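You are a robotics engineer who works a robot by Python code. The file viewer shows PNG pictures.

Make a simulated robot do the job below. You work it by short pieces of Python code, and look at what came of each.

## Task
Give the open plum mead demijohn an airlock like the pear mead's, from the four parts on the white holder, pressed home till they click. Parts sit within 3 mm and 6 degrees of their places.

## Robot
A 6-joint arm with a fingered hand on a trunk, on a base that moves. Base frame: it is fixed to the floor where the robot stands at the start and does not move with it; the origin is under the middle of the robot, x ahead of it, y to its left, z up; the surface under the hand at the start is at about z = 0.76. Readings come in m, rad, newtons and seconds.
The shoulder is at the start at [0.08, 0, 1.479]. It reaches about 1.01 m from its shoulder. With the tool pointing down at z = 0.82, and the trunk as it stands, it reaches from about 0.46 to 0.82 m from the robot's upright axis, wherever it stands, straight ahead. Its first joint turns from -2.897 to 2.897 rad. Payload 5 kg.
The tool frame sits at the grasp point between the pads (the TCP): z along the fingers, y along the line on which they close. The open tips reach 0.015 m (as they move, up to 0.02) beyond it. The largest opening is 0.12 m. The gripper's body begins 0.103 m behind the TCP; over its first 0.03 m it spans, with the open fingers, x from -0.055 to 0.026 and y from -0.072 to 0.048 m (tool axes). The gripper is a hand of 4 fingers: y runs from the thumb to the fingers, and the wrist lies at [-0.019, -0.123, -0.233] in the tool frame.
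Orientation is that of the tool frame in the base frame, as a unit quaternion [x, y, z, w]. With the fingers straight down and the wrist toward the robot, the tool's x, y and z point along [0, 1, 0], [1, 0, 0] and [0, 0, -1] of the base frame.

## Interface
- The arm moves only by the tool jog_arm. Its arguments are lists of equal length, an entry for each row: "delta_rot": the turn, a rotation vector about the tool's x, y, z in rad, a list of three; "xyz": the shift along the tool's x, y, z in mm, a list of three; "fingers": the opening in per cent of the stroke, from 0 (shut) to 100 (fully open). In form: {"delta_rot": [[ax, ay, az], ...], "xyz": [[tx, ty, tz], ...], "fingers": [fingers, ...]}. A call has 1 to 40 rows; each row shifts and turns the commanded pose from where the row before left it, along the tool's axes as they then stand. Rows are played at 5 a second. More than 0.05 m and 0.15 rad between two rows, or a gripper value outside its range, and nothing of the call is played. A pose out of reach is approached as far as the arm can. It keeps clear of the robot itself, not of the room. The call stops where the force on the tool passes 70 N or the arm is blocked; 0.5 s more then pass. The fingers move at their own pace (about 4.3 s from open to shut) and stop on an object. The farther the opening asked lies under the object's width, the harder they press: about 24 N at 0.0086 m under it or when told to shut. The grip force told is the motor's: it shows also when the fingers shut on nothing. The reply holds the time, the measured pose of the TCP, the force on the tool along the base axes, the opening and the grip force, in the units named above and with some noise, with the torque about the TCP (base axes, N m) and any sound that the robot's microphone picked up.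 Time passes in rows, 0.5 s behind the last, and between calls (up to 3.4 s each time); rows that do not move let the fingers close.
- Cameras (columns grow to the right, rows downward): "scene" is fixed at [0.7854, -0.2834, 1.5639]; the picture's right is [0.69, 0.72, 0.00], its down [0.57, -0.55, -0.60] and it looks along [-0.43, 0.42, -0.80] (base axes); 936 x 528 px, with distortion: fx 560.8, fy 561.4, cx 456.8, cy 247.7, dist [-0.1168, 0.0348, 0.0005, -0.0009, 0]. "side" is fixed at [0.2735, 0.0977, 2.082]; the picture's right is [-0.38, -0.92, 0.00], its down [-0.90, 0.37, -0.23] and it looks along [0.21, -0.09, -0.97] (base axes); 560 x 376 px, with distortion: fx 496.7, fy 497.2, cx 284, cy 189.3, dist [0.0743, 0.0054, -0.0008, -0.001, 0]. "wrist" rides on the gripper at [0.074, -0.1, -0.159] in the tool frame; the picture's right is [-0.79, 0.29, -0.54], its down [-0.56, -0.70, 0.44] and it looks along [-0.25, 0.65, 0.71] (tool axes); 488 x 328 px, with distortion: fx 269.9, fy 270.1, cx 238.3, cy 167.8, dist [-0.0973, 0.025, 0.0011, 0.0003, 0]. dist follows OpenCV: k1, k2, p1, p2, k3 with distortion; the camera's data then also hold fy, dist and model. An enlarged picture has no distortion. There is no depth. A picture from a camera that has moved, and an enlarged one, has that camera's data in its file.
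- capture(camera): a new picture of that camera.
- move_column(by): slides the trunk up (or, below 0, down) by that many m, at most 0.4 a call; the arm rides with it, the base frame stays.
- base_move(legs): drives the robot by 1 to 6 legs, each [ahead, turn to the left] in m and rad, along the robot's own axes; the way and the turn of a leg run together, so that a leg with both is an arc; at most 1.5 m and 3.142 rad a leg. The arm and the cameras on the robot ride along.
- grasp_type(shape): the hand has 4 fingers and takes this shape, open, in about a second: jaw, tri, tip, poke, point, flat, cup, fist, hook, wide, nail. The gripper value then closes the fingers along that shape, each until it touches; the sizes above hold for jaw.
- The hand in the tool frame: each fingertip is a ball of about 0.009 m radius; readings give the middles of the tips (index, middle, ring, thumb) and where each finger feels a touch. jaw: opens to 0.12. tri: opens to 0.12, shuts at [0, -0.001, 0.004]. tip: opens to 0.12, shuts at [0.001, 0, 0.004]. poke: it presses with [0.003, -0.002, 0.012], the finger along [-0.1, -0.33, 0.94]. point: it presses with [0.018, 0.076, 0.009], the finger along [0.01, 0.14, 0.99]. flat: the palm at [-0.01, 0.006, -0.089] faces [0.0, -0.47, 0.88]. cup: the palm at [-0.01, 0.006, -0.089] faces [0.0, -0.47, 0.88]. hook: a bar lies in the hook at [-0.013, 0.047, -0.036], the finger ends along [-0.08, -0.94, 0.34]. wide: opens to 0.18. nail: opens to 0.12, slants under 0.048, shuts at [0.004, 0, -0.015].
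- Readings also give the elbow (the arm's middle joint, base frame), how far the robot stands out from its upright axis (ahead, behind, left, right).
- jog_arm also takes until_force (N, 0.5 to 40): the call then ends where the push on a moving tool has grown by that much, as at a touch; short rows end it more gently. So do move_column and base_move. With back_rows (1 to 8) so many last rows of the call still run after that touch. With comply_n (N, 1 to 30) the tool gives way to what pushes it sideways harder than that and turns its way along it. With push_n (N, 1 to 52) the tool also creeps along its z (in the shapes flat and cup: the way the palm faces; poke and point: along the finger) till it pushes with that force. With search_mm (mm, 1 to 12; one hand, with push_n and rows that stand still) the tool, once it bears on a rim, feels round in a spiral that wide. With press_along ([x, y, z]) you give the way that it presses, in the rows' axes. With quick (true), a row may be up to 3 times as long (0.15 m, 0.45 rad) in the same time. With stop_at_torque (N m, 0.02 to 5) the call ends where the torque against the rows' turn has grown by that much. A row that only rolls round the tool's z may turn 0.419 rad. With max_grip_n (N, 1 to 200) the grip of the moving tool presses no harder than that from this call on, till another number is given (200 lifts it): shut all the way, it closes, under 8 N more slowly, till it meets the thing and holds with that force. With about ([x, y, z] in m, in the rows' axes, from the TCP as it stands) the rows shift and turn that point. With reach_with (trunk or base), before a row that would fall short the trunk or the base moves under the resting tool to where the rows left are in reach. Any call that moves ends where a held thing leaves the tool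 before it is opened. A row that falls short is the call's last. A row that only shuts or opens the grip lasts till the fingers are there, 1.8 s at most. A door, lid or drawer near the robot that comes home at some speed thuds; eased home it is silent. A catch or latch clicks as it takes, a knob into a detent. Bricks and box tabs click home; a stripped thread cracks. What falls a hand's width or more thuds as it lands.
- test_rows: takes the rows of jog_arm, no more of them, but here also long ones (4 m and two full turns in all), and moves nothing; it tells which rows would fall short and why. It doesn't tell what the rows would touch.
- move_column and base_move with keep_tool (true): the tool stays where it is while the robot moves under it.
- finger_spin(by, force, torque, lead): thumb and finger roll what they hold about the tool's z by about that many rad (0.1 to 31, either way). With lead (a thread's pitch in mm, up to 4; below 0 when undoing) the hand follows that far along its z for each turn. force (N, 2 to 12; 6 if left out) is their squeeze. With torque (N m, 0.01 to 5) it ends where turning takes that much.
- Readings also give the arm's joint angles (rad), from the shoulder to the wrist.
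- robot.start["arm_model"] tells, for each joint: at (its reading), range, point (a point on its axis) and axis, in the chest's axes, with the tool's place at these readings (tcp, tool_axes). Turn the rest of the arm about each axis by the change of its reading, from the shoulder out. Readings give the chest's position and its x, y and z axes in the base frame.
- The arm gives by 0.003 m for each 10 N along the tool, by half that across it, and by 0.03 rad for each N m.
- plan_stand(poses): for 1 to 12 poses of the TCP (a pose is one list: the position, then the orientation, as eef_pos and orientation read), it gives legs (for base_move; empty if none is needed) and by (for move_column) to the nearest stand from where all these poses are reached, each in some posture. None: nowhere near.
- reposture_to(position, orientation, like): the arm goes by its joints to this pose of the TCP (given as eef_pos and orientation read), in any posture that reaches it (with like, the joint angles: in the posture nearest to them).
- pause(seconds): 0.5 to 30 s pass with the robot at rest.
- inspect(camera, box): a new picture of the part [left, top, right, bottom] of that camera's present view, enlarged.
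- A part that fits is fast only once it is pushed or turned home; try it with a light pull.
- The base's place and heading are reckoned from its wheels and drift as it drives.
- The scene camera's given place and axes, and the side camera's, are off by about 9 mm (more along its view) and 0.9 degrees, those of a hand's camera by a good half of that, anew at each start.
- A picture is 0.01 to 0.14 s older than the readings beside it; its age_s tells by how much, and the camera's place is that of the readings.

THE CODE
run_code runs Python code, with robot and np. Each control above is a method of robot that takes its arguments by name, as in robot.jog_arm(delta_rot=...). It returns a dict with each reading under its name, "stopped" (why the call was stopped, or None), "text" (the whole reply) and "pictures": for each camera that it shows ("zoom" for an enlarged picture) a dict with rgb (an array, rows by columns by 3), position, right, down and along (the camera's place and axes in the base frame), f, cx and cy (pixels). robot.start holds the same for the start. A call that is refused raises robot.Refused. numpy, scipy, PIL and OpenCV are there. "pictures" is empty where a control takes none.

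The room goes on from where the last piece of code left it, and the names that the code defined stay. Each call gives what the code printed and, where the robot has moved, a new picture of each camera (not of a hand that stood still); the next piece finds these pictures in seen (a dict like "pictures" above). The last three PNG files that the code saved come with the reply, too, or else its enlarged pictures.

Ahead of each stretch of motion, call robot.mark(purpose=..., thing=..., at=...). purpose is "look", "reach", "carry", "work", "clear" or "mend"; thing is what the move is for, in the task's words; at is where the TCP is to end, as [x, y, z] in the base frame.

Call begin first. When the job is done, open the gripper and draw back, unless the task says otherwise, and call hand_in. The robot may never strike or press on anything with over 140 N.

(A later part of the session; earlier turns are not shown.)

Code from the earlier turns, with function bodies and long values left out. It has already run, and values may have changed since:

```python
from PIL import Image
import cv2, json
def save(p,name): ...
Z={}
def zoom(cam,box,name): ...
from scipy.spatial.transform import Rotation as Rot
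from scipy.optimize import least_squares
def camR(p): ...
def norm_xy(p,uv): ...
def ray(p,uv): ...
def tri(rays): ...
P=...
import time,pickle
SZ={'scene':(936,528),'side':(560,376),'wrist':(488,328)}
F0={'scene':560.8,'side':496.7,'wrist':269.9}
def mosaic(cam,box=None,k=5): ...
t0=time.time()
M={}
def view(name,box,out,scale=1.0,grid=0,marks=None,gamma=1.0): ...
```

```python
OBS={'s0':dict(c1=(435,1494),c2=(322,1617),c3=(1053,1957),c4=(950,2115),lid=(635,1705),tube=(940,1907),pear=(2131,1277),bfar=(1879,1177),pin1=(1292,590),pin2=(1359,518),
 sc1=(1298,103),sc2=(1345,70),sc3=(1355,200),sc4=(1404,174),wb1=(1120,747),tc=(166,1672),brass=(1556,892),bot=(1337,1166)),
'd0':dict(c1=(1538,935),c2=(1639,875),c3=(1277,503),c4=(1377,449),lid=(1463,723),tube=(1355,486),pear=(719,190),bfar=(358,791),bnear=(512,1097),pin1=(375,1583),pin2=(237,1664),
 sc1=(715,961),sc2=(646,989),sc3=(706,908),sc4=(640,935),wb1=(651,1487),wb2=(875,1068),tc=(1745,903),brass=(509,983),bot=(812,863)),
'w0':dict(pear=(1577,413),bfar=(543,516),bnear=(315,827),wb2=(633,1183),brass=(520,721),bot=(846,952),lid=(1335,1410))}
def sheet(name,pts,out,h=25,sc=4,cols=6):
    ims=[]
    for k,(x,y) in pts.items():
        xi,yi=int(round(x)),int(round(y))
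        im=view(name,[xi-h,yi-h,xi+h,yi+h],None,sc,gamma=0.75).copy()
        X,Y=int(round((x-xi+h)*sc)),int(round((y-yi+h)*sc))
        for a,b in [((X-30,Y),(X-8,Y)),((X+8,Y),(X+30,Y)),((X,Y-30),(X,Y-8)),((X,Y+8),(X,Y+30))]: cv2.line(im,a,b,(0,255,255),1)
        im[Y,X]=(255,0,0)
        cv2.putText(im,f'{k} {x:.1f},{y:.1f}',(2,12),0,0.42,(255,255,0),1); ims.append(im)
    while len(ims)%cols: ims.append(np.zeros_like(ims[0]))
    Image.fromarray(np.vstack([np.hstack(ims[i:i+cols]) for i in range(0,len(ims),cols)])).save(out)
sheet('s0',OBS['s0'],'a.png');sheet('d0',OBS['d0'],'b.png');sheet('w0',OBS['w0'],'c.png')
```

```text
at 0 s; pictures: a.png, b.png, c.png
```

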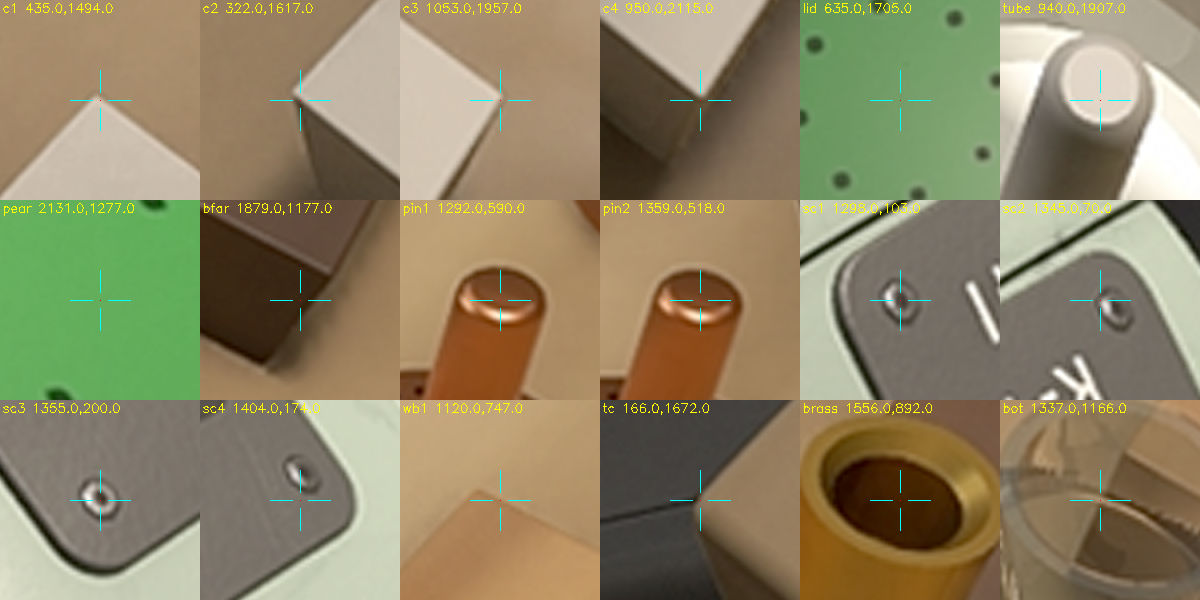

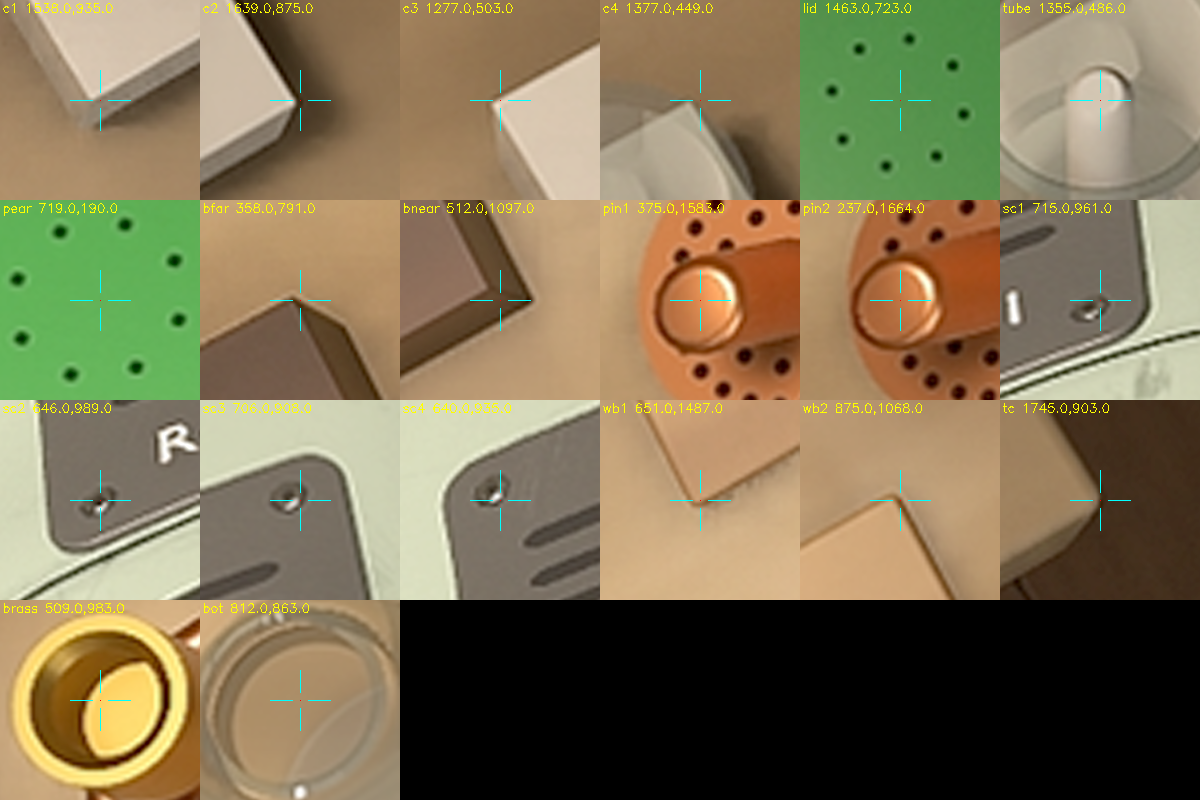

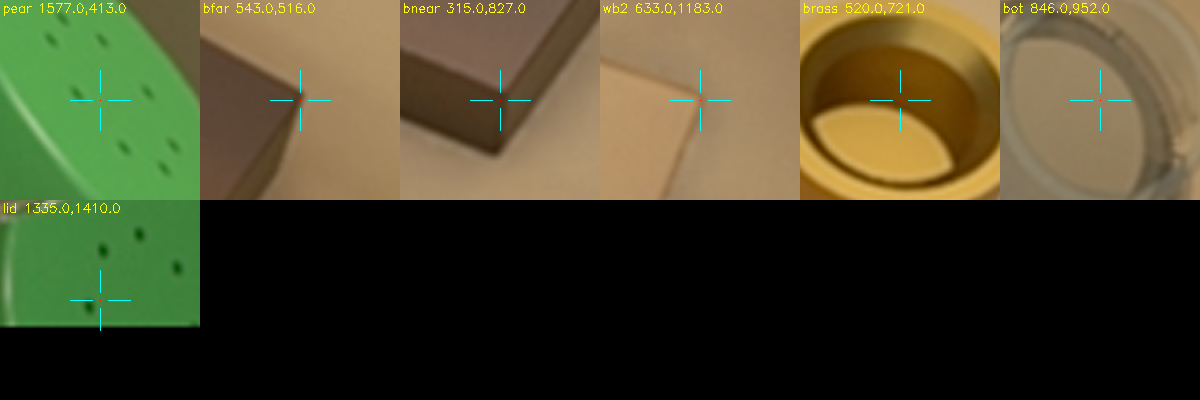

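```python
OBS={'s0':dict(c1=(434.5,1492.8),c2=(320,1615.3),c3=(1053.8,1956.5),c4=(950.3,2114.5),lid=(634.4,1704.8),tube=(940,1903),pear=(2132.3,1276.8),bfar=(1887,1170),bfarb=(1871,1194),pin1=(1292.5,587.8),pin2=(1359,516),
 T_sc1=(1298.2,103.2),T_sc2=(1349,72),T_sc3=(1354.8,199.5),T_sc4=(1404.8,167.3),wb1=(1115,744),brass=(1556.5,889.3)),
'd0':dict(c1=(1536.3,935),c2=(1638.3,875.8),c3=(1275.3,503.5),c4=(1375,449.8),lid=(1462.5,723.6),tube=(1355,484),pear=(718.5,189.9),bfar=(356,790),bfarb=(369.5,798),bnear=(509.5,1093.8),bnearb=(520.5,1097.3),pin1=(373.8,1584.3),pin2=(235.3,1665),
 T_sc1=(712.5,963),T_sc2=(645.5,989.5),T_sc3=(703.3,907.3),T_sc4=(638,933),wb1=(649.8,1487.8),wb2=(873.3,1067.3),brass=(509,982.8)),
'w0':dict(pear=(1580.1,411.4),bfar=(544,514.8),bnear=(315.8,825),bnearb=(314.3,841),wb2=(633.3,1182.3),brass=(520.8,720.5))}
rr=robot.capture(camera='wrist'); print(rr.keys()); print(rr['text'])
POSE={'0':(np.array(robot.start['eef_pos']),Rot.from_quat(robot.start['orientation']).as_matrix())}
SAMEZ=[['c1','c2','c3','c4'],['bfar','bnear'],['wb1','wb2'],['pin1','pin2'],['bfarb','bnearb']]
SAMEXY=[['bfar','bfarb'],['bnear','bnearb']]
KNOWN={'bfarb':([0,0,0.76],[1e3,1e3,0.004])}
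SIG={}
CAL={c:np.zeros(6) for c in ['scene','side','wrist']}
DP={}
def campose(name,cal=None,dp=None):
    p=M[name] if isinstance(name,str) else name
    cal=CAL if cal is None else cal; dp=DP if dp is None else dp
    d=cal[p['cam']]; R=camR(p); o=np.array(p['position'])+R@d[:3]; R=R@Rot.from_rotvec(d[3:]).as_matrix()
    if p['cam']=='wrist' and isinstance(name,str) and name[1:] in dp:
        e=dp[name[1:]]; t=POSE[name[1:]][0]; Q=Rot.from_rotvec(e[3:]).as_matrix()
        o=t+e[:3]+Q@(o-t); R=Q@R
    return o,R
def toolpose(k,dp=None):
    dp=DP if dp is None else dp
    t,R=POSE[k]; e=dp.get(k,np.zeros(6)); return t+e[:3],Rot.from_rotvec(e[3:]).as_matrix()@R
def proj(name,X,cp=None):
    p=M[name] if isinstance(name,str) else name
    o,R=campose(name) if cp is None else cp
    c=(np.array(X,float)-o)@R
    return c[...,:2]/c[...,2:]*p['f']+[p['cx'],p['cy']]
def cray(name,uv):
    p=M[name] if isinstance(name,str) else name
    o,R=campose(name); d=R@np.array([(uv[0]-p['cx'])/p['f'],(uv[1]-p['cy'])/p['f'],1]); return o,d/np.linalg.norm(d)
def onz(name,uv,z):
    o,d=cray(name,uv); return o+d*(z-o[2])/d[2]
PT={}
def BA(verbose=True):
    names=sorted({k for o in OBS.values() for k in o if sum(k in oo for oo in OBS.values())>1 or k in KNOWN})
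    for k in names:
        if k not in PT:
            rays=[]
            for v in OBS:
                if k in OBS[v]:
                    o,d=cray(v,OBS[v][k])
                    if k.startswith('T_'):
                        t,R=toolpose(v[1:]); o=R.T@(o-t); d=R.T@d
                    rays.append((o,d))
            PT[k]=tri(rays)[0] if (len(rays)>1 and not(k in KNOWN and max(KNOWN[k][1])<1)) else np.array(KNOWN[k][0],float)
    cams=['scene','side','wrist']; pk=list(POSE)
    x0=np.concatenate([CAL[c] for c in cams]+[DP.get(k,np.zeros(6)) for k in pk]+[PT[k] for k in names])
    n0=18+6*len(pk)
    def un(x):
        return {c:x[6*i:6*i+6] for i,c in enumerate(cams)},{k:x[18+6*i:24+6*i] for i,k in enumerate(pk)},{k:x[n0+3*i:n0+3+3*i] for i,k in enumerate(names)}
    def res(x,rep=False):
        cal,dp,pt=un(x); r=[]
        for c in cams:
            s=0.6 if c=='wrist' else 1
            r+=list(cal[c]/(s*np.array([.006,.006,.011,.011,.011,.011])))
        for k in pk: r+=list(dp[k]/np.array([.0003]*3+[.001]*3))
        for v in OBS:
            cp=campose(v,cal,dp); tp=toolpose(v[1:],dp) if v[1:] in POSE else None
            for k,uv in OBS[v].items():
                if k not in pt: continue
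                X=pt[k]
                if k.startswith('T_'): X=tp[0]+tp[1]@X
                e=proj(v,X,cp)-uv; r+=list(e/SIG.get(k,0.7))
                if rep and np.linalg.norm(e)>1.5: print('  res',v,k,e)
        for g in SAMEZ:
            g=[k for k in g if k in pt]
            r+=[(pt[k][2]-pt[g[0]][2])/0.0002 for k in g[1:]]
        for g in SAMEXY:
            g=[k for k in g if k in pt]
            for k in g[1:]: r+=list((pt[k][:2]-pt[g[0]][:2])/0.0002)
        for k,(m,s) in KNOWN.items():
            if k in pt: r+=list((pt[k]-m)/np.array(s))
        return np.array(r)
    s=least_squares(res,x0,x_scale=0.001,loss='soft_l1',f_scale=2)
    cal,dp,pt=un(s.x); CAL.update(cal); DP.update(dp); PT.update(pt)
    sd=np.sqrt(np.diag(np.linalg.pinv(s.jac.T@s.jac))); sc,sdp,sp=un(sd)
    print('cost',s.cost,len(s.fun),len(x0)); res(s.x,True)
    for c in cams: print(c,CAL[c],sc[c])
    if verbose:
        for k in pk: print('dp',k,DP[k])
        for k in names: print(k,PT[k],sp[k])
BA()
def ball(name,X,r):
    o,R=campose(name); d=X-o; d/=np.linalg.norm(d); a=np.cross(d,[0,0,1.]);a/=np.linalg.norm(a);b=np.cross(d,a)
    th=np.linspace(0,2*np.pi,40)[:,None]
    return proj(name,X+r*(np.cos(th)*a+np.sin(th)*b))
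t,R=toolpose('0'); tips=[t+R@np.array(q) for q in robot.start['fingertips']]
view('s0',[1050,350,1600,780],'a.png',2,50,[(ball('s0',q,.009),(0,255,255)) for q in tips],0.7)
view('w0',[1000,600,1400,900],'b.png',2.5,50,[(ball('w0',q,.009),(0,255,255)) for q in tips],0.7)
```

```text
dict_keys(['stopped', 'text', 'taken', 'pictures'])
taken
cost 8.93150729144473 124 84
scene [-0.0019 -0.0009  0.002  -0.0033  0.0184 -0.0035] [0.0039 0.0037 0.006  0.0032 0.0038 0.0041]
side [ 0.0001 -0.0006  0.0036 -0.0028  0.006  -0.0012] [0.0038 0.0036 0.0077 0.0028 0.0036 0.0047]
wrist [ 0.0005 -0.001  -0.0019  0.0046  0.0003 -0.0022] [0.003  0.003  0.0041 0.0039 0.0044 0.0043]
dp 0 [ 0.      0.      0.     -0.     -0.0001  0.0001]
T_sc1 [-0.032  -0.0251 -0.1509] [0.0032 0.0035 0.0032]
T_sc2 [-0.0079 -0.025  -0.1509] [0.0033 0.0035 0.0032]
T_sc3 [-0.0321 -0.0005 -0.133 ] [0.0032 0.0035 0.0031]
T_sc4 [-0.0079 -0.0004 -0.1329] [0.0033 0.0035 0.0031]
bfar [0.7658 0.4904 0.7763] [0.0045 0.0049 0.0034]
bfarb [0.7659 0.4904 0.759 ] [0.0045 0.0049 0.0035]
bnear [0.5789 0.4648 0.7762] [0.0041 0.0046 0.0034]
bnearb [0.579  0.4648 0.759 ] [0.0041 0.0046 0.0035]
brass [0.6051 0.418  0.8835] [0.004  0.0042 0.0031]
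c1 [ 0.4498 -0.0631  0.7835] [0.004  0.0044 0.0037]
c2 [ 0.4583 -0.1259  0.7835] [0.0041 0.0045 0.0037]
c3 [ 0.7255 -0.0258  0.7835] [0.0042 0.0044 0.0037]
c4 [ 0.7338 -0.0885  0.7835] [0.0043 0.0045 0.0037]
lid [ 0.5676 -0.0704  0.798 ] [0.004  0.0043 0.0037]
pear [0.8287 0.1703 1.1156] [0.0041 0.0037 0.003 ]
pin1 [0.3699 0.5971 0.7911] [0.0045 0.0051 0.0037]
pin2 [0.3598 0.671  0.7911] [0.0047 0.0055 0.0037]
tube [ 0.6955 -0.0617  0.8528] [0.0041 0.0043 0.0035]
wb1 [0.3636 0.4647 0.7631] [0.0043 0.0047 0.0036]
wb2 [0.5219 0.2867 0.7631] [0.004  0.0042 0.0036]
at 0 s; pictures: a.png, b.png
```

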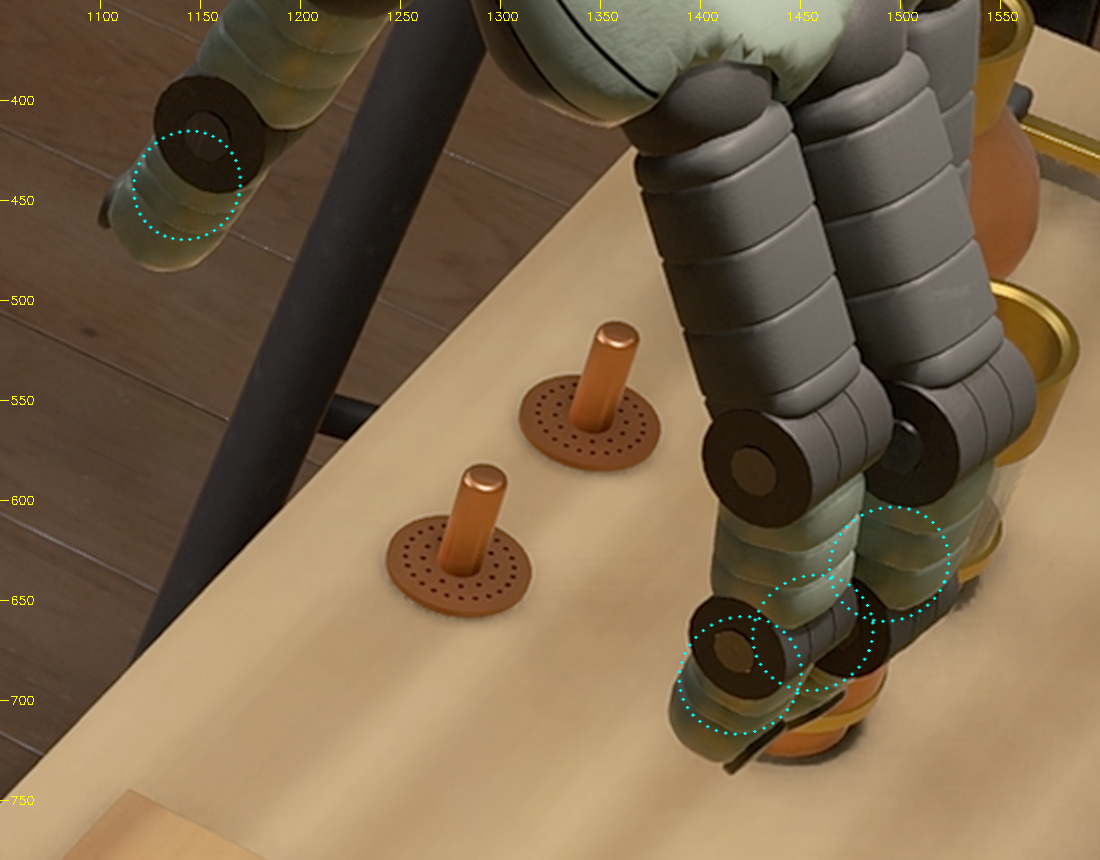

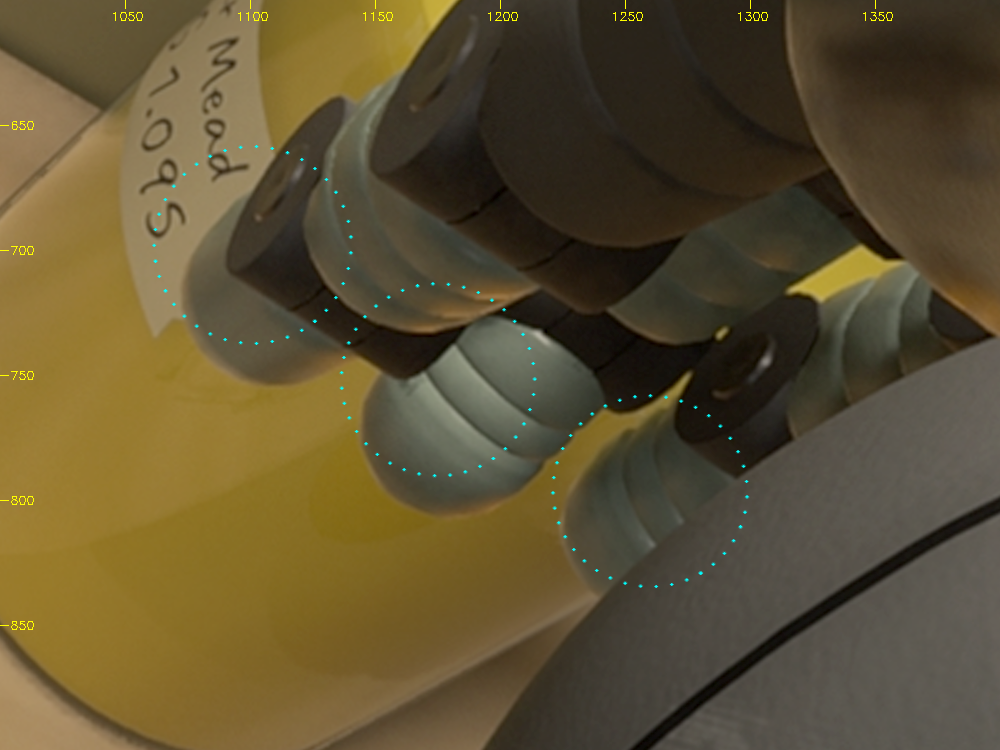

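```python
ft=robot.start['fingertips']
for i,n in enumerate(['idx','mid','rng','thb']):
    KNOWN['T_'+n+'0']=(ft[i],[0.0004]*3); SIG['T_'+n+'0']=2.0
OBS['s0'].update(T_thb0=(1132.5,457.5),T_rng0=(1414.5,700.5))
OBS['w0'].update(T_idx0=(1110,716),T_mid0=(1181.5,768),T_rng0=(1263,808))
BA()
TH=np.linspace(0,2*np.pi,72,endpoint=False)
def circ(c,r,th=TH): return np.array(c)+r*np.stack([np.cos(th),np.sin(th),0*th],1)
from scipy.ndimage import map_coordinates,gaussian_filter1d
def edges(name,c,r,w=4,th=TH,minG=4):
    im=M[name]['rgb'].astype(np.float32); uv=proj(name,circ(c,r,th)); uv2=proj(name,circ(c,r,th+0.01))
    tt=uv2-uv; n=np.stack([tt[:,1],-tt[:,0]],1); n/=np.linalg.norm(n,axis=1)[:,None]
    s=np.arange(-w-2,w+2.01,0.25); out=[]
    for q,nn in zip(uv,n):
        tg=np.array([-nn[1],nn[0]])
        pr=np.mean([np.stack([map_coordinates(im[...,ch],[q[1]+s*nn[1]+o*tg[1],q[0]+s*nn[0]+o*tg[0]],order=1) for ch in range(3)],1) for o in(-1,0,1)],0)
        g=np.linalg.norm(gaussian_filter1d(pr,2.5,axis=0,order=1),axis=1)*4; g[:8]=0;g[-8:]=0
        i=np.argmax(g)
        if g[i]>minG and 8<i<len(s)-9: out.append(q+s[i]*nn)
    return np.array(out).reshape(-1,2)
def fitcirc(views,c,r,ws=(6,3,2),fixz=False,fixr=False,ths=None):
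    c=np.array(c,float)
    for w in ws:
        E={v:edges(v,c,r,w,TH if not ths or v not in ths else ths[v]) for v in views}
        RY={v:[cray(v,e) for e in E[v]] for v in views}
        O=np.array([o for v in views for o,d in RY[v]]);D=np.array([d for v in views for o,d in RY[v]])
        def f(x):
            z=c[2] if fixz else x[2]; rr=r if fixr else x[3]
            X=O+D*((z-O[:,2])/D[:,2])[:,None]; return (np.linalg.norm(X[:,:2]-x[:2],axis=1)-rr)/0.0002
        s=least_squares(f,[*c,r],x_scale=0.001,loss='cauchy'); c=s.x[:3];r=s.x[3]
    return c,r,np.median(np.abs(s.fun))*0.2,len(s.fun)
C={}
def tri2(a,b): return tri([cray('s0',a),cray('d0',b)])[0]
for k,a,b,r in [('bung',(446,1588),(1555,844),.0205),('lid',(634.4,1704.8),(1462.5,723.6),.0225),('bell',(764,1815),(1421,602),.012),('neck',(1128,1053),(1057,728),.018),('body',(945,1895),(1353,482),.0195),('pear',(2132.3,1276.8),(718.5,189.9),.0225)]:
    C[k]=fitcirc(['s0','d0'],tri2(a,b),r); print(k,C[k])
mk=lambda v:[(proj(v,circ(c[0],c[1])),(0,255,255)) for c in C.values()]
view('s0',[350,1500,1050,2050],'a.png',2,50,mk('s0'))
view('d0',[1000,420,1650,920],'b.png',2,50,mk('d0'))
view('s0',[1750,1170,2270,1650],'c.png',2.4,50,mk('s0'),0.7)
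```

```text
cost 13.103813462872633 146 96
  res s0 T_thb0 [ 1.5246 -0.7265]
  res s0 T_rng0 [-2.5523  0.6494]
scene [-0.0017 -0.0039  0.0011 -0.0013  0.0211 -0.0022] [0.003  0.0024 0.0039 0.0028 0.0034 0.0036]
side [-0.0016  0.     -0.0018 -0.0044  0.0044  0.0017] [0.0035 0.0028 0.0053 0.0025 0.0032 0.0041]
wrist [-0.0011 -0.0052 -0.006   0.0029 -0.0014  0.0009] [0.0011 0.001  0.0014 0.0035 0.0039 0.0037]
dp 0 [ 0.     -0.     -0.      0.     -0.0001  0.0001]
T_idx0 [0.0085 0.0683 0.0045] [0.0004 0.0004 0.0004]
T_mid0 [-0.0138  0.0688  0.0048] [0.0004 0.0004 0.0004]
T_rng0 [-0.0356  0.0688 -0.0003] [0.0004 0.0004 0.0004]
T_sc1 [-0.0277 -0.0257 -0.1541] [0.0009 0.0008 0.001 ]
T_sc2 [-0.0036 -0.0256 -0.1542] [0.001  0.0008 0.001 ]
T_sc3 [-0.0278 -0.0011 -0.1361] [0.0009 0.0007 0.001 ]
T_sc4 [-0.0036 -0.0009 -0.1361] [0.0009 0.0007 0.001 ]
T_thb0 [ 0.0001 -0.0685  0.0021] [0.0004 0.0004 0.0004]
bfar [0.7662 0.4958 0.7785] [0.0019 0.0019 0.0021]
bfarb [0.7663 0.4958 0.7612] [0.0019 0.0019 0.0022]
bnear [0.5788 0.4707 0.7785] [0.0012 0.0017 0.0021]
bnearb [0.5789 0.4707 0.7613] [0.0012 0.0017 0.0022]
brass [0.6051 0.4233 0.8861] [0.0011 0.0012 0.0014]
c1 [ 0.448  -0.0583  0.7846] [0.0018 0.0022 0.0022]
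c2 [ 0.4563 -0.1214  0.7846] [0.002  0.0024 0.0022]
c3 [ 0.7245 -0.0217  0.7846] [0.0018 0.0022 0.0022]
c4 [ 0.7327 -0.0846  0.7846] [0.002  0.0024 0.0022]
lid [ 0.5661 -0.066   0.7992] [0.0017 0.0022 0.0022]
pear [0.8287 0.1738 1.118 ] [0.0016 0.0014 0.0011]
pin1 [0.3696 0.6038 0.794 ] [0.0017 0.0025 0.0024]
pin2 [0.3596 0.678  0.794 ] [0.002  0.0028 0.0024]
tube [ 0.6943 -0.0578  0.8541] [0.0017 0.0022 0.002 ]
wb1 [0.3629 0.4712 0.7655] [0.0015 0.002  0.0022]
wb2 [0.5211 0.2921 0.7655] [0.0011 0.0013 0.0022]
bung (array([ 0.4867, -0.0853,  0.8011]), np.float64(0.01945161688686429), np.float64(0.08929034639588301), 141)
lid (array([ 0.5661, -0.0659,  0.7993]), np.float64(0.02206464959883087), np.float64(0.1349100418749638), 136)
bell (array([ 0.6304, -0.0685,  0.8255]), np.float64(0.011602297674318172), np.float64(0.19702379089012004), 139)
neck (array([0.584 , 0.1287, 1.0196]), np.float64(0.018244429684284677), np.float64(0.11117087059043032), 141)
body (array([ 0.6938, -0.0566,  0.8591]), np.float64(0.01906190668775788), np.float64(0.07412495500990976), 111)
pear (array([0.8287, 0.174 , 1.1174]), np.float64(0.022108395402653656), np.float64(0.10461529981094231), 142)
at 0 s; pictures: a.png, b.png, c.png
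```

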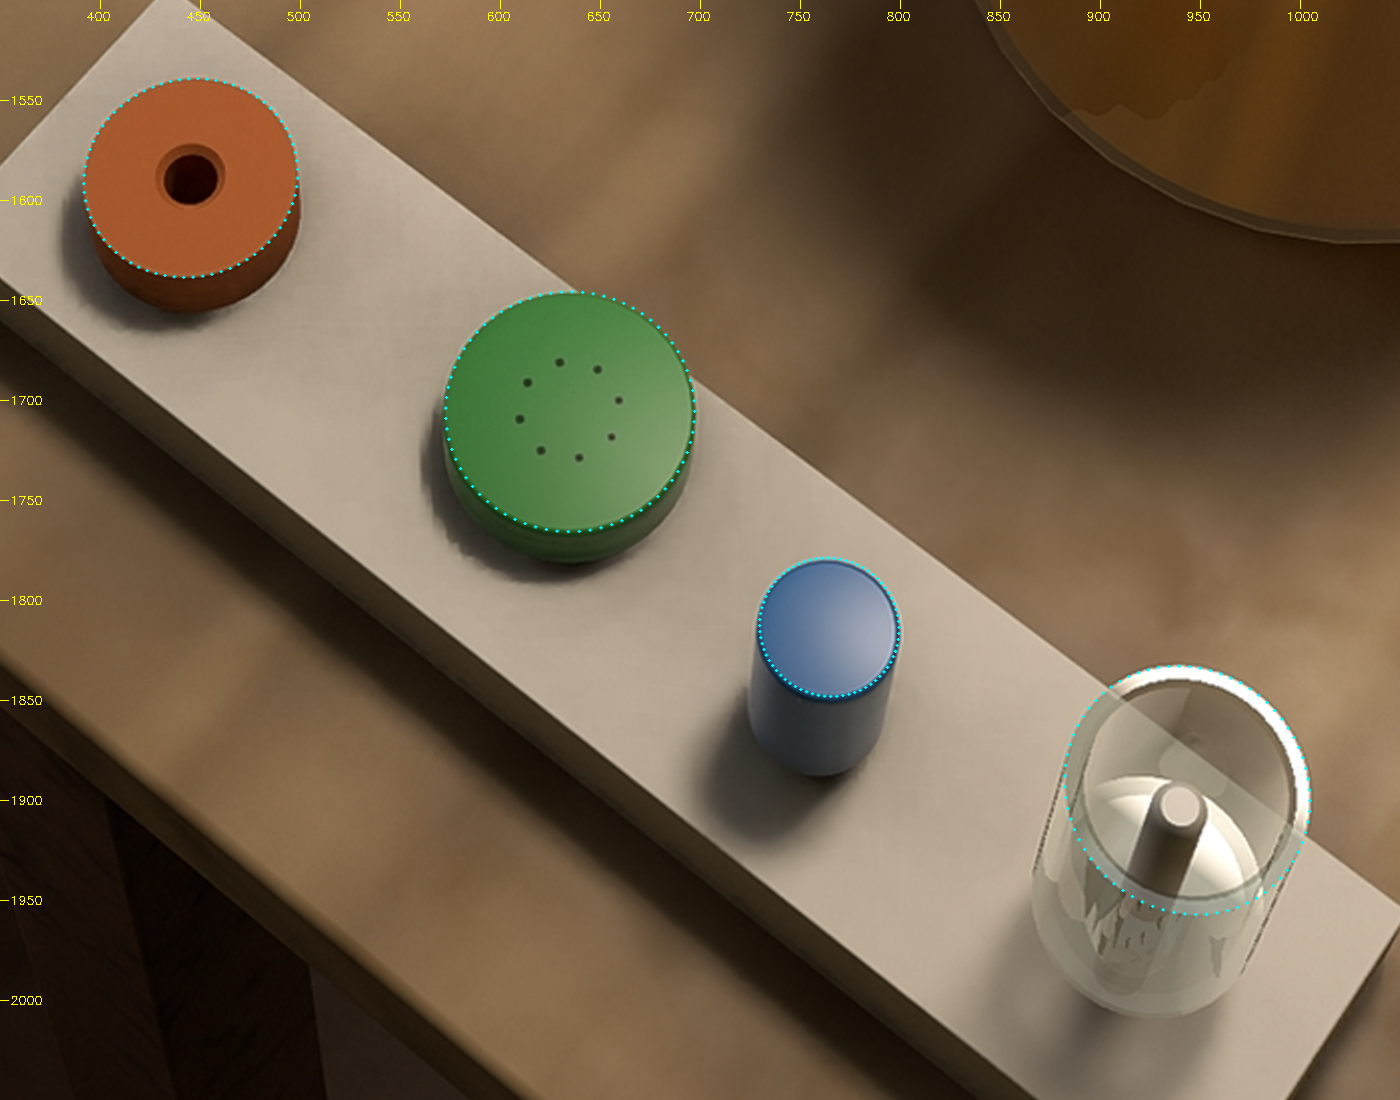

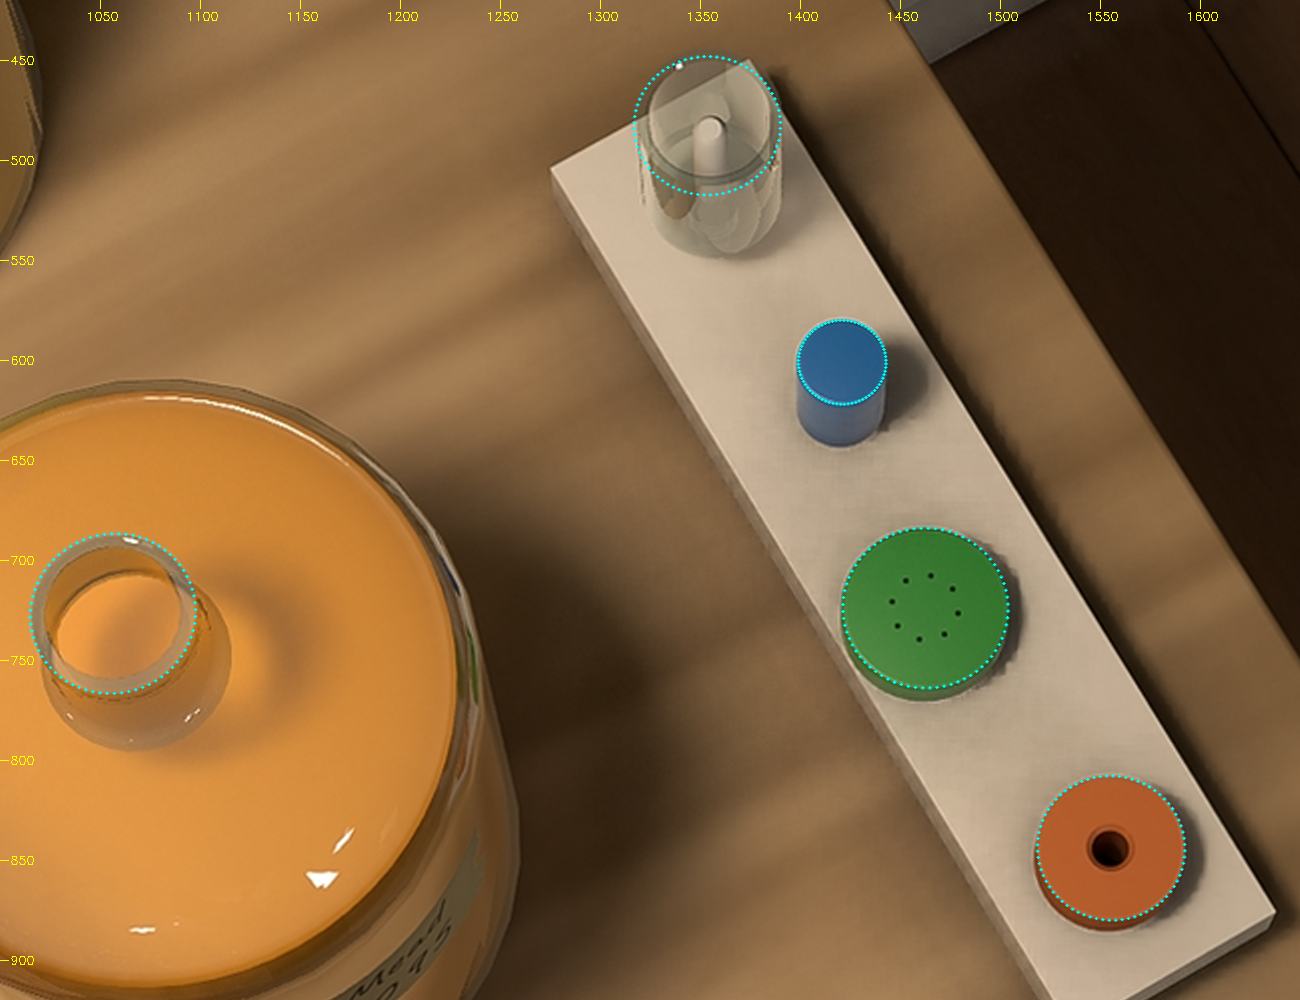

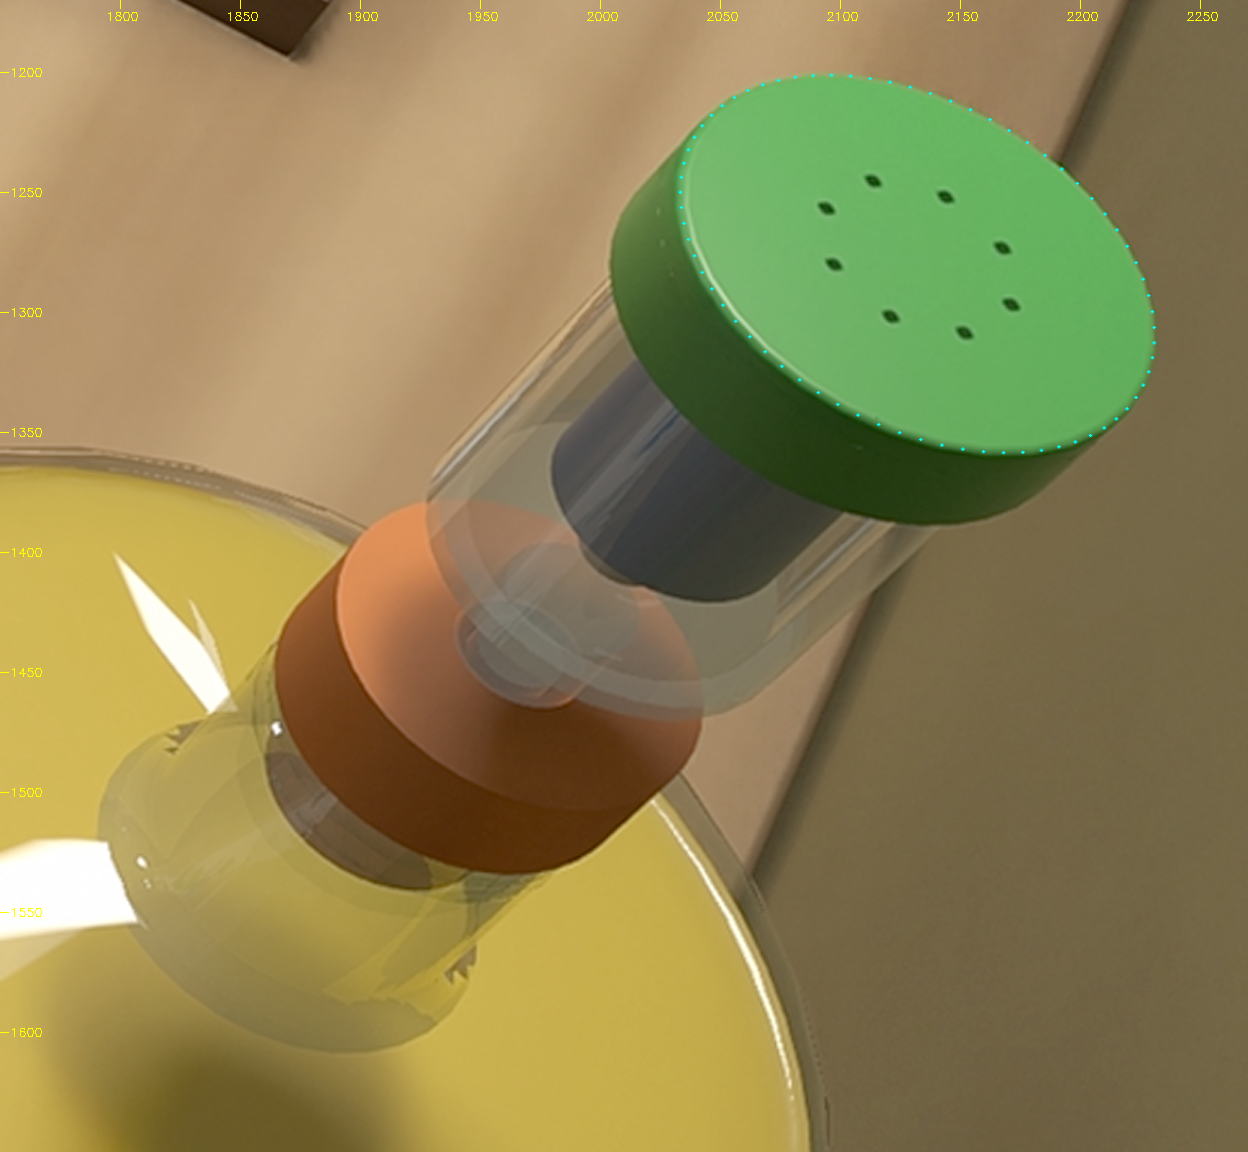

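```python
def axisfit(v,xy,pts,z0,r0,free=False):
    RY=[cray(v,p) for p in pts];O=np.array([a for a,b in RY]);D=np.array([b for a,b in RY])
    def f(x):
        X=O+D*((x[0]-O[:,2])/D[:,2])[:,None]; return (np.linalg.norm(X[:,:2]-xy,axis=1)-x[1])*1000
    s=least_squares(f,[z0,r0],x_scale=.001); return s.x,s.fun
cv=lambda L:[(1750+x/2.4,1170+y/2.4) for x,y in L]
ax=C['pear'][0][:2]
for n,L,z,r in [('lid bottom',[(610,265),(650,375),(760,472),(930,525),(1000,512)],1.10,.022),
 ('bung top',[(337,600),(400,720),(500,790),(600,810),(420,503)],1.035,.0195),
 ('bung flange bottom',[(276,680),(330,780),(420,850),(520,874),(590,855)],1.02,.0195),
 ('plug bottom',[(266,770),(300,835),(360,877),(420,889)],1.0,.014),
 ('body bottom',[(427,505),(480,620),(580,695),(680,720),(740,700)],1.05,.019),
 ('bell bottom',[(552,470),(580,535),(650,590),(710,602),(755,588)],1.07,.012),
 ('hole',[(456,635),(490,688),(545,709)],1.035,.006)]:
    print(n,axisfit('s0',ax,cv(L),z,r))
cv2_=lambda L:[(350+x/2,1500+y/2) for x,y in L]
print('bung bot',axisfit('s0',C['bung'][0][:2],cv2_([(195,313),(120,283),(270,280)]),.785,.0195))
print('lid bot',axisfit('s0',C['lid'][0][:2],cv2_([(570,563),(490,535),(650,530)]),.785,.022))
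print('bell bot',axisfit('s0',C['bell'][0][:2],cv2_([(820,776),(770,755),(865,757),(748,700)]),.785,.012))
print('body bot',axisfit('s0',C['body'][0][:2],cv2_([(1031,890),(1070,980),(1160,1017),(1230,985)]),.80,.019))
print('neck in',fitcirc(['s0','d0'],C['neck'][0],.015,(3,2)))
print('body in',fitcirc(['s0','d0'],C['body'][0],.017,(3,2)))
zoom('scene',[495,420,555,480],'s_body');zoom('scene',[540,220,600,280],'s_neck');zoom('side',[260,112,296,148],'d_body')
```

```text
lid bottom (array([1.1038, 0.0224]), array([ 0.0362,  0.0653, -0.1209,  0.1141, -0.0946]))
bung top (array([1.0361, 0.0194]), array([ 0.3146, -0.431 , -0.0338,  0.3572, -0.207 ]))
bung flange bottom (array([1.021 , 0.0199]), array([ 0.1317, -0.3091,  0.1491,  0.1751, -0.1467]))
plug bottom (array([1.0016, 0.0127]), array([ 0.1469,  0.0267, -0.0529, -0.1207]))
body bottom (array([1.0563, 0.0189]), array([ 0.2371, -0.302 ,  0.0072,  0.4081, -0.3504]))
bell bottom (array([1.0683, 0.0116]), array([ 0.0872, -0.2358,  0.1451,  0.0978, -0.0942]))
hole (array([1.0361, 0.0072]), array([-0.198 , -0.0115,  0.2095]))
bung bot (array([0.7822, 0.0184]), array([-0.0458, -0.0419,  0.0876]))
lid bot (array([0.7807, 0.021 ]), array([-0.0352,  0.2078, -0.1726]))
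bell bot (array([0.7853, 0.0119]), array([ 0.0796, -0.1019,  0.0086,  0.0137]))
body bot (array([0.8021, 0.0191]), array([ 0.1169, -0.0494,  0.0629, -0.1305]))
neck in (array([0.5842, 0.1286, 1.0198]), np.float64(0.015104283045329165), np.float64(0.09996426871958924), 139)
body in (array([ 0.6939, -0.0568,  0.8597]), np.float64(0.017024425516804713), np.float64(0.1281965630661533), 111)
s_body (526, 936, 3) {'position': array([ 0.7854, -0.2834,  1.5639]), 'right': array([0.6946, 0.7194, 0.    ]), 'down': array([ 0.5738, -0.554 , -0.6033]), 'along': array([-0.434 ,  0.419 , -0.7975]), 'f': 4648.1, 'cx': -109.2, 'cy': -1442.2, 'age_s': 0.087}
s_neck (526, 936, 3) {'position': array([ 0.7854, -0.2834,  1.5639]), 'right': array([0.6946, 0.7194, 0.    ]), 'down': array([ 0.5738, -0.554 , -0.6033]), 'along': array([-0.434 ,  0.419 , -0.7975]), 'f': 4872.2, 'cx': -522.2, 'cy': 242.7, 'age_s': 0.087}
d_body (375, 560, 3) {'position': array([0.2735, 0.0977, 2.082 ]), 'right': array([-0.3837, -0.9235,  0.    ]), 'down': array([-0.8989,  0.3735, -0.2291]), 'along': array([ 0.2116, -0.0879, -0.9734]), 'f': 5201.9, 'cx': 342.5, 'cy': 806.7, 'age_s': 0.126}
at 0 s; pictures: s_body.png, s_neck.png, d_body.png
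```

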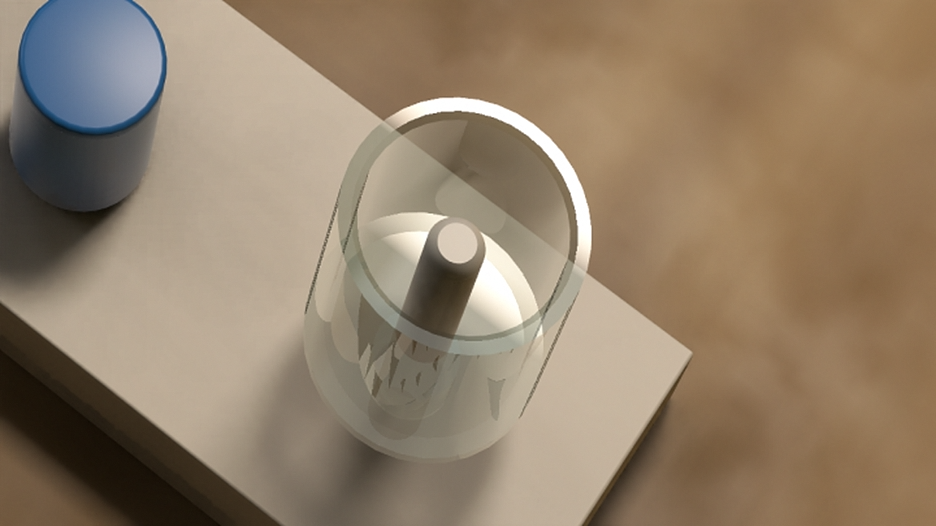

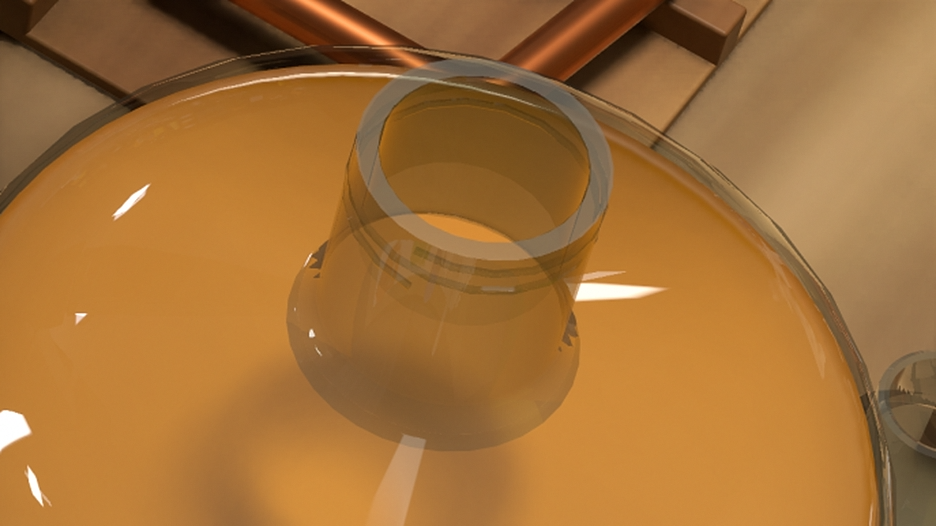

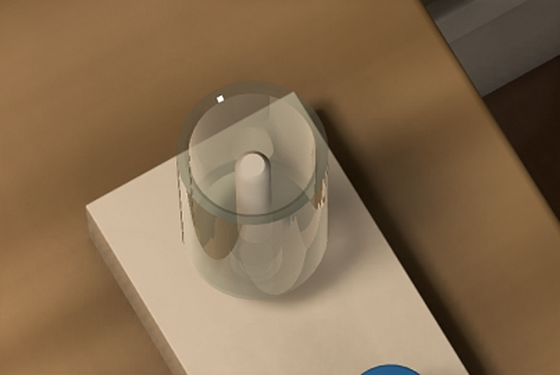

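```python
from scipy.spatial.transform import Slerp
R0=np.array([[0,1,0],[1,0,0],[0,0,-1.]])
def Ryaw(deg): return Rot.from_euler('z',deg,degrees=True).as_matrix()@R0
CMD={'p':np.array(robot.start['eef_pos']),'R':R0.copy(),'f':100.}
def mkrows(poses,p=None,R=None):
    p=CMD['p'] if p is None else p; R=CMD['R'] if R is None else R
    dr,dx,ff=[],[],[]
    for q,Q,f in poses:
        dx.append((R.T@(np.array(q)-p)*1000).tolist()); dr.append(Rot.from_matrix(R.T@Q).as_rotvec().tolist()); ff.append(float(f)); p=np.array(q);R=Q
    return dict(delta_rot=dr,xyz=dx,fingers=ff)
AM=robot.start['arm_model']
def fk(q):
    R=np.eye(3);t=np.zeros(3);pts=[]
    for i in range(7):
        a=np.array(AM['axis'][i]);p=np.array(AM['point'][i]); pts.append(R@p+t)
        Q=Rot.from_rotvec(a*(q[i]-AM['at'][i])).as_matrix()
        t=t+R@(p-Q@p);R=R@Q
    return R@np.array(AM['tcp'])+t,R@np.array(AM['tool_axes']).T,np.array(pts)
def ik(p,R,zc=1.479,q0=None):
    def f(q):
        t,Q,_=fk(q); return np.r_[t+[0,0,zc]-p,0.3*Rot.from_matrix(Q@R.T).as_rotvec(),q[2]]
    s=least_squares(f,AM['at'] if q0 is None else q0); return s.x,fk(s.x)[2][3]+[0,0,zc],s.cost
for yaw in (0,20):
  for n,p in [('bung',[.487,-.085,.80]),('body',[.694,-.057,.85]),('neck',[.584,.129,1.035]),('top',[.584,.129,1.115]),('high',[.584,.129,1.17])]:
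    print(yaw,n,*ik(np.array(p),Ryaw(yaw))[:2],ik(np.array(p),Ryaw(yaw),1.555)[0])
    print('    ',robot.test_rows(**mkrows([(p,Ryaw(yaw),50)]))['text'])
```

```text
0 bung [ 0.352  -0.1855  0.      1.7562  0.2542 -0.9702 -0.4311] [0.0451 0.0128 1.0718] [ 0.3521 -0.1433  0.      1.4892  0.3079 -0.7541 -0.5132]
     every row is in reach
fingertips at the last pose, as now bent (base frame): [[0.555, -0.077, 0.795], [0.556, -0.099, 0.794], [0.556, -0.121, 0.799], [0.418, -0.085, 0.797]]
0 body [ 0.1543  0.2953 -0.      1.3369  0.1104 -0.9949 -0.1839] [ 0.2335 -0.0239  1.1008] [ 0.1543  0.334  -0.      1.0532  0.1357 -0.7518 -0.223 ]
     every row is in reach
fingertips at the last pose, as now bent (base frame): [[0.762, -0.049, 0.845], [0.763, -0.071, 0.844], [0.763, -0.093, 0.849], [0.625, -0.057, 0.847]]
0 neck [-0.28    0.1722 -0.      2.0778 -0.1674 -1.6225  0.2171] [0.1835 0.0298 1.0846] [-0.28    0.0885  0.      1.9387 -0.1696 -1.4028  0.2544]
     every row is in reach
fingertips at the last pose, as now bent (base frame): [[0.652, 0.136, 1.03], [0.653, 0.114, 1.029], [0.653, 0.092, 1.034], [0.515, 0.128, 1.032]]
0 top [-0.2801  0.3039 -0.      2.182  -0.1743 -1.855   0.1765] [0.2324 0.0438 1.1022] [-0.28    0.1778 -0.      2.0841 -0.1675 -1.6341  0.2151]
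     every row is in reach
fingertips at the last pose, as now bent (base frame): [[0.652, 0.136, 1.11], [0.653, 0.114, 1.109], [0.653, 0.092, 1.114], [0.515, 0.128, 1.112]]
0 high [-0.2801  0.4178 -0.      2.2268 -0.185  -2.0111  0.1462] [0.2726 0.0554 1.1227] [-0.28    0.2652  0.      2.159  -0.1715 -1.7942  0.1875]
     every row is in reach
fingertips at the last pose, as now bent (base frame): [[0.652, 0.136, 1.165], [0.653, 0.114, 1.164], [0.653, 0.092, 1.169], [0.515, 0.128, 1.167]]
20 bung [ 0.4532 -0.115  -0.      1.6904  0.4955 -1.1432 -0.911 ] [0.0724 0.0036 1.0702] [ 0.4532 -0.0728 -0.      1.4199  0.5628 -0.9457 -1.0441]
     every row is in reach
fingertips at the last pose, as now bent (base frame): [[0.548, -0.055, 0.795], [0.557, -0.075, 0.794], [0.564, -0.096, 0.799], [0.422, -0.109, 0.797]]
20 body [ 0.228   0.3548  0.      1.2483  0.3831 -1.072  -0.67  ] [ 0.253  -0.0402  1.1108] [ 0.2281  0.4046 -0.      0.943   0.4573 -0.8383 -0.7974]
     every row is in reach
fingertips at the last pose, as now bent (base frame): [[0.755, -0.027, 0.845], [0.764, -0.047, 0.844], [0.771, -0.068, 0.849], [0.629, -0.081, 0.847]]
20 neck [-0.1723  0.182   0.      2.0643  0.106  -1.6078 -0.1378] [0.19   0.0191 1.0857] [-0.1723  0.099  -0.      1.9257  0.1078 -1.3875 -0.1614]
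     every row is in reach
fingertips at the last pose, as now bent (base frame): [[0.645, 0.159, 1.03], [0.654, 0.139, 1.029], [0.661, 0.118, 1.034], [0.519, 0.105, 1.032]]
20 top [-0.1723  0.3122  0.      2.168   0.1099 -1.8405 -0.1123] [0.2394 0.0277 1.1035] [-0.1723  0.1875  0.      2.0705  0.1061 -1.6195 -0.1365]
     every row is in reach
fingertips at the last pose, as now bent (base frame): [[0.645, 0.159, 1.11], [0.654, 0.139, 1.109], [0.661, 0.118, 1.114], [0.519, 0.105, 1.112]]
20 high [-0.1723  0.4249 -0.      2.2125  0.1164 -1.9966 -0.0935] [0.2799 0.0348 1.1241] [-0.1723  0.274   0.      2.1452  0.1083 -1.7797 -0.1192]
     every row is in reach
fingertips at the last pose, as now bent (base frame): [[0.645, 0.159, 1.165], [0.654, 0.139, 1.164], [0.661, 0.118, 1.169], [0.519, 0.105, 1.167]]
at 0 s; pictures: scene, wrist, side
```

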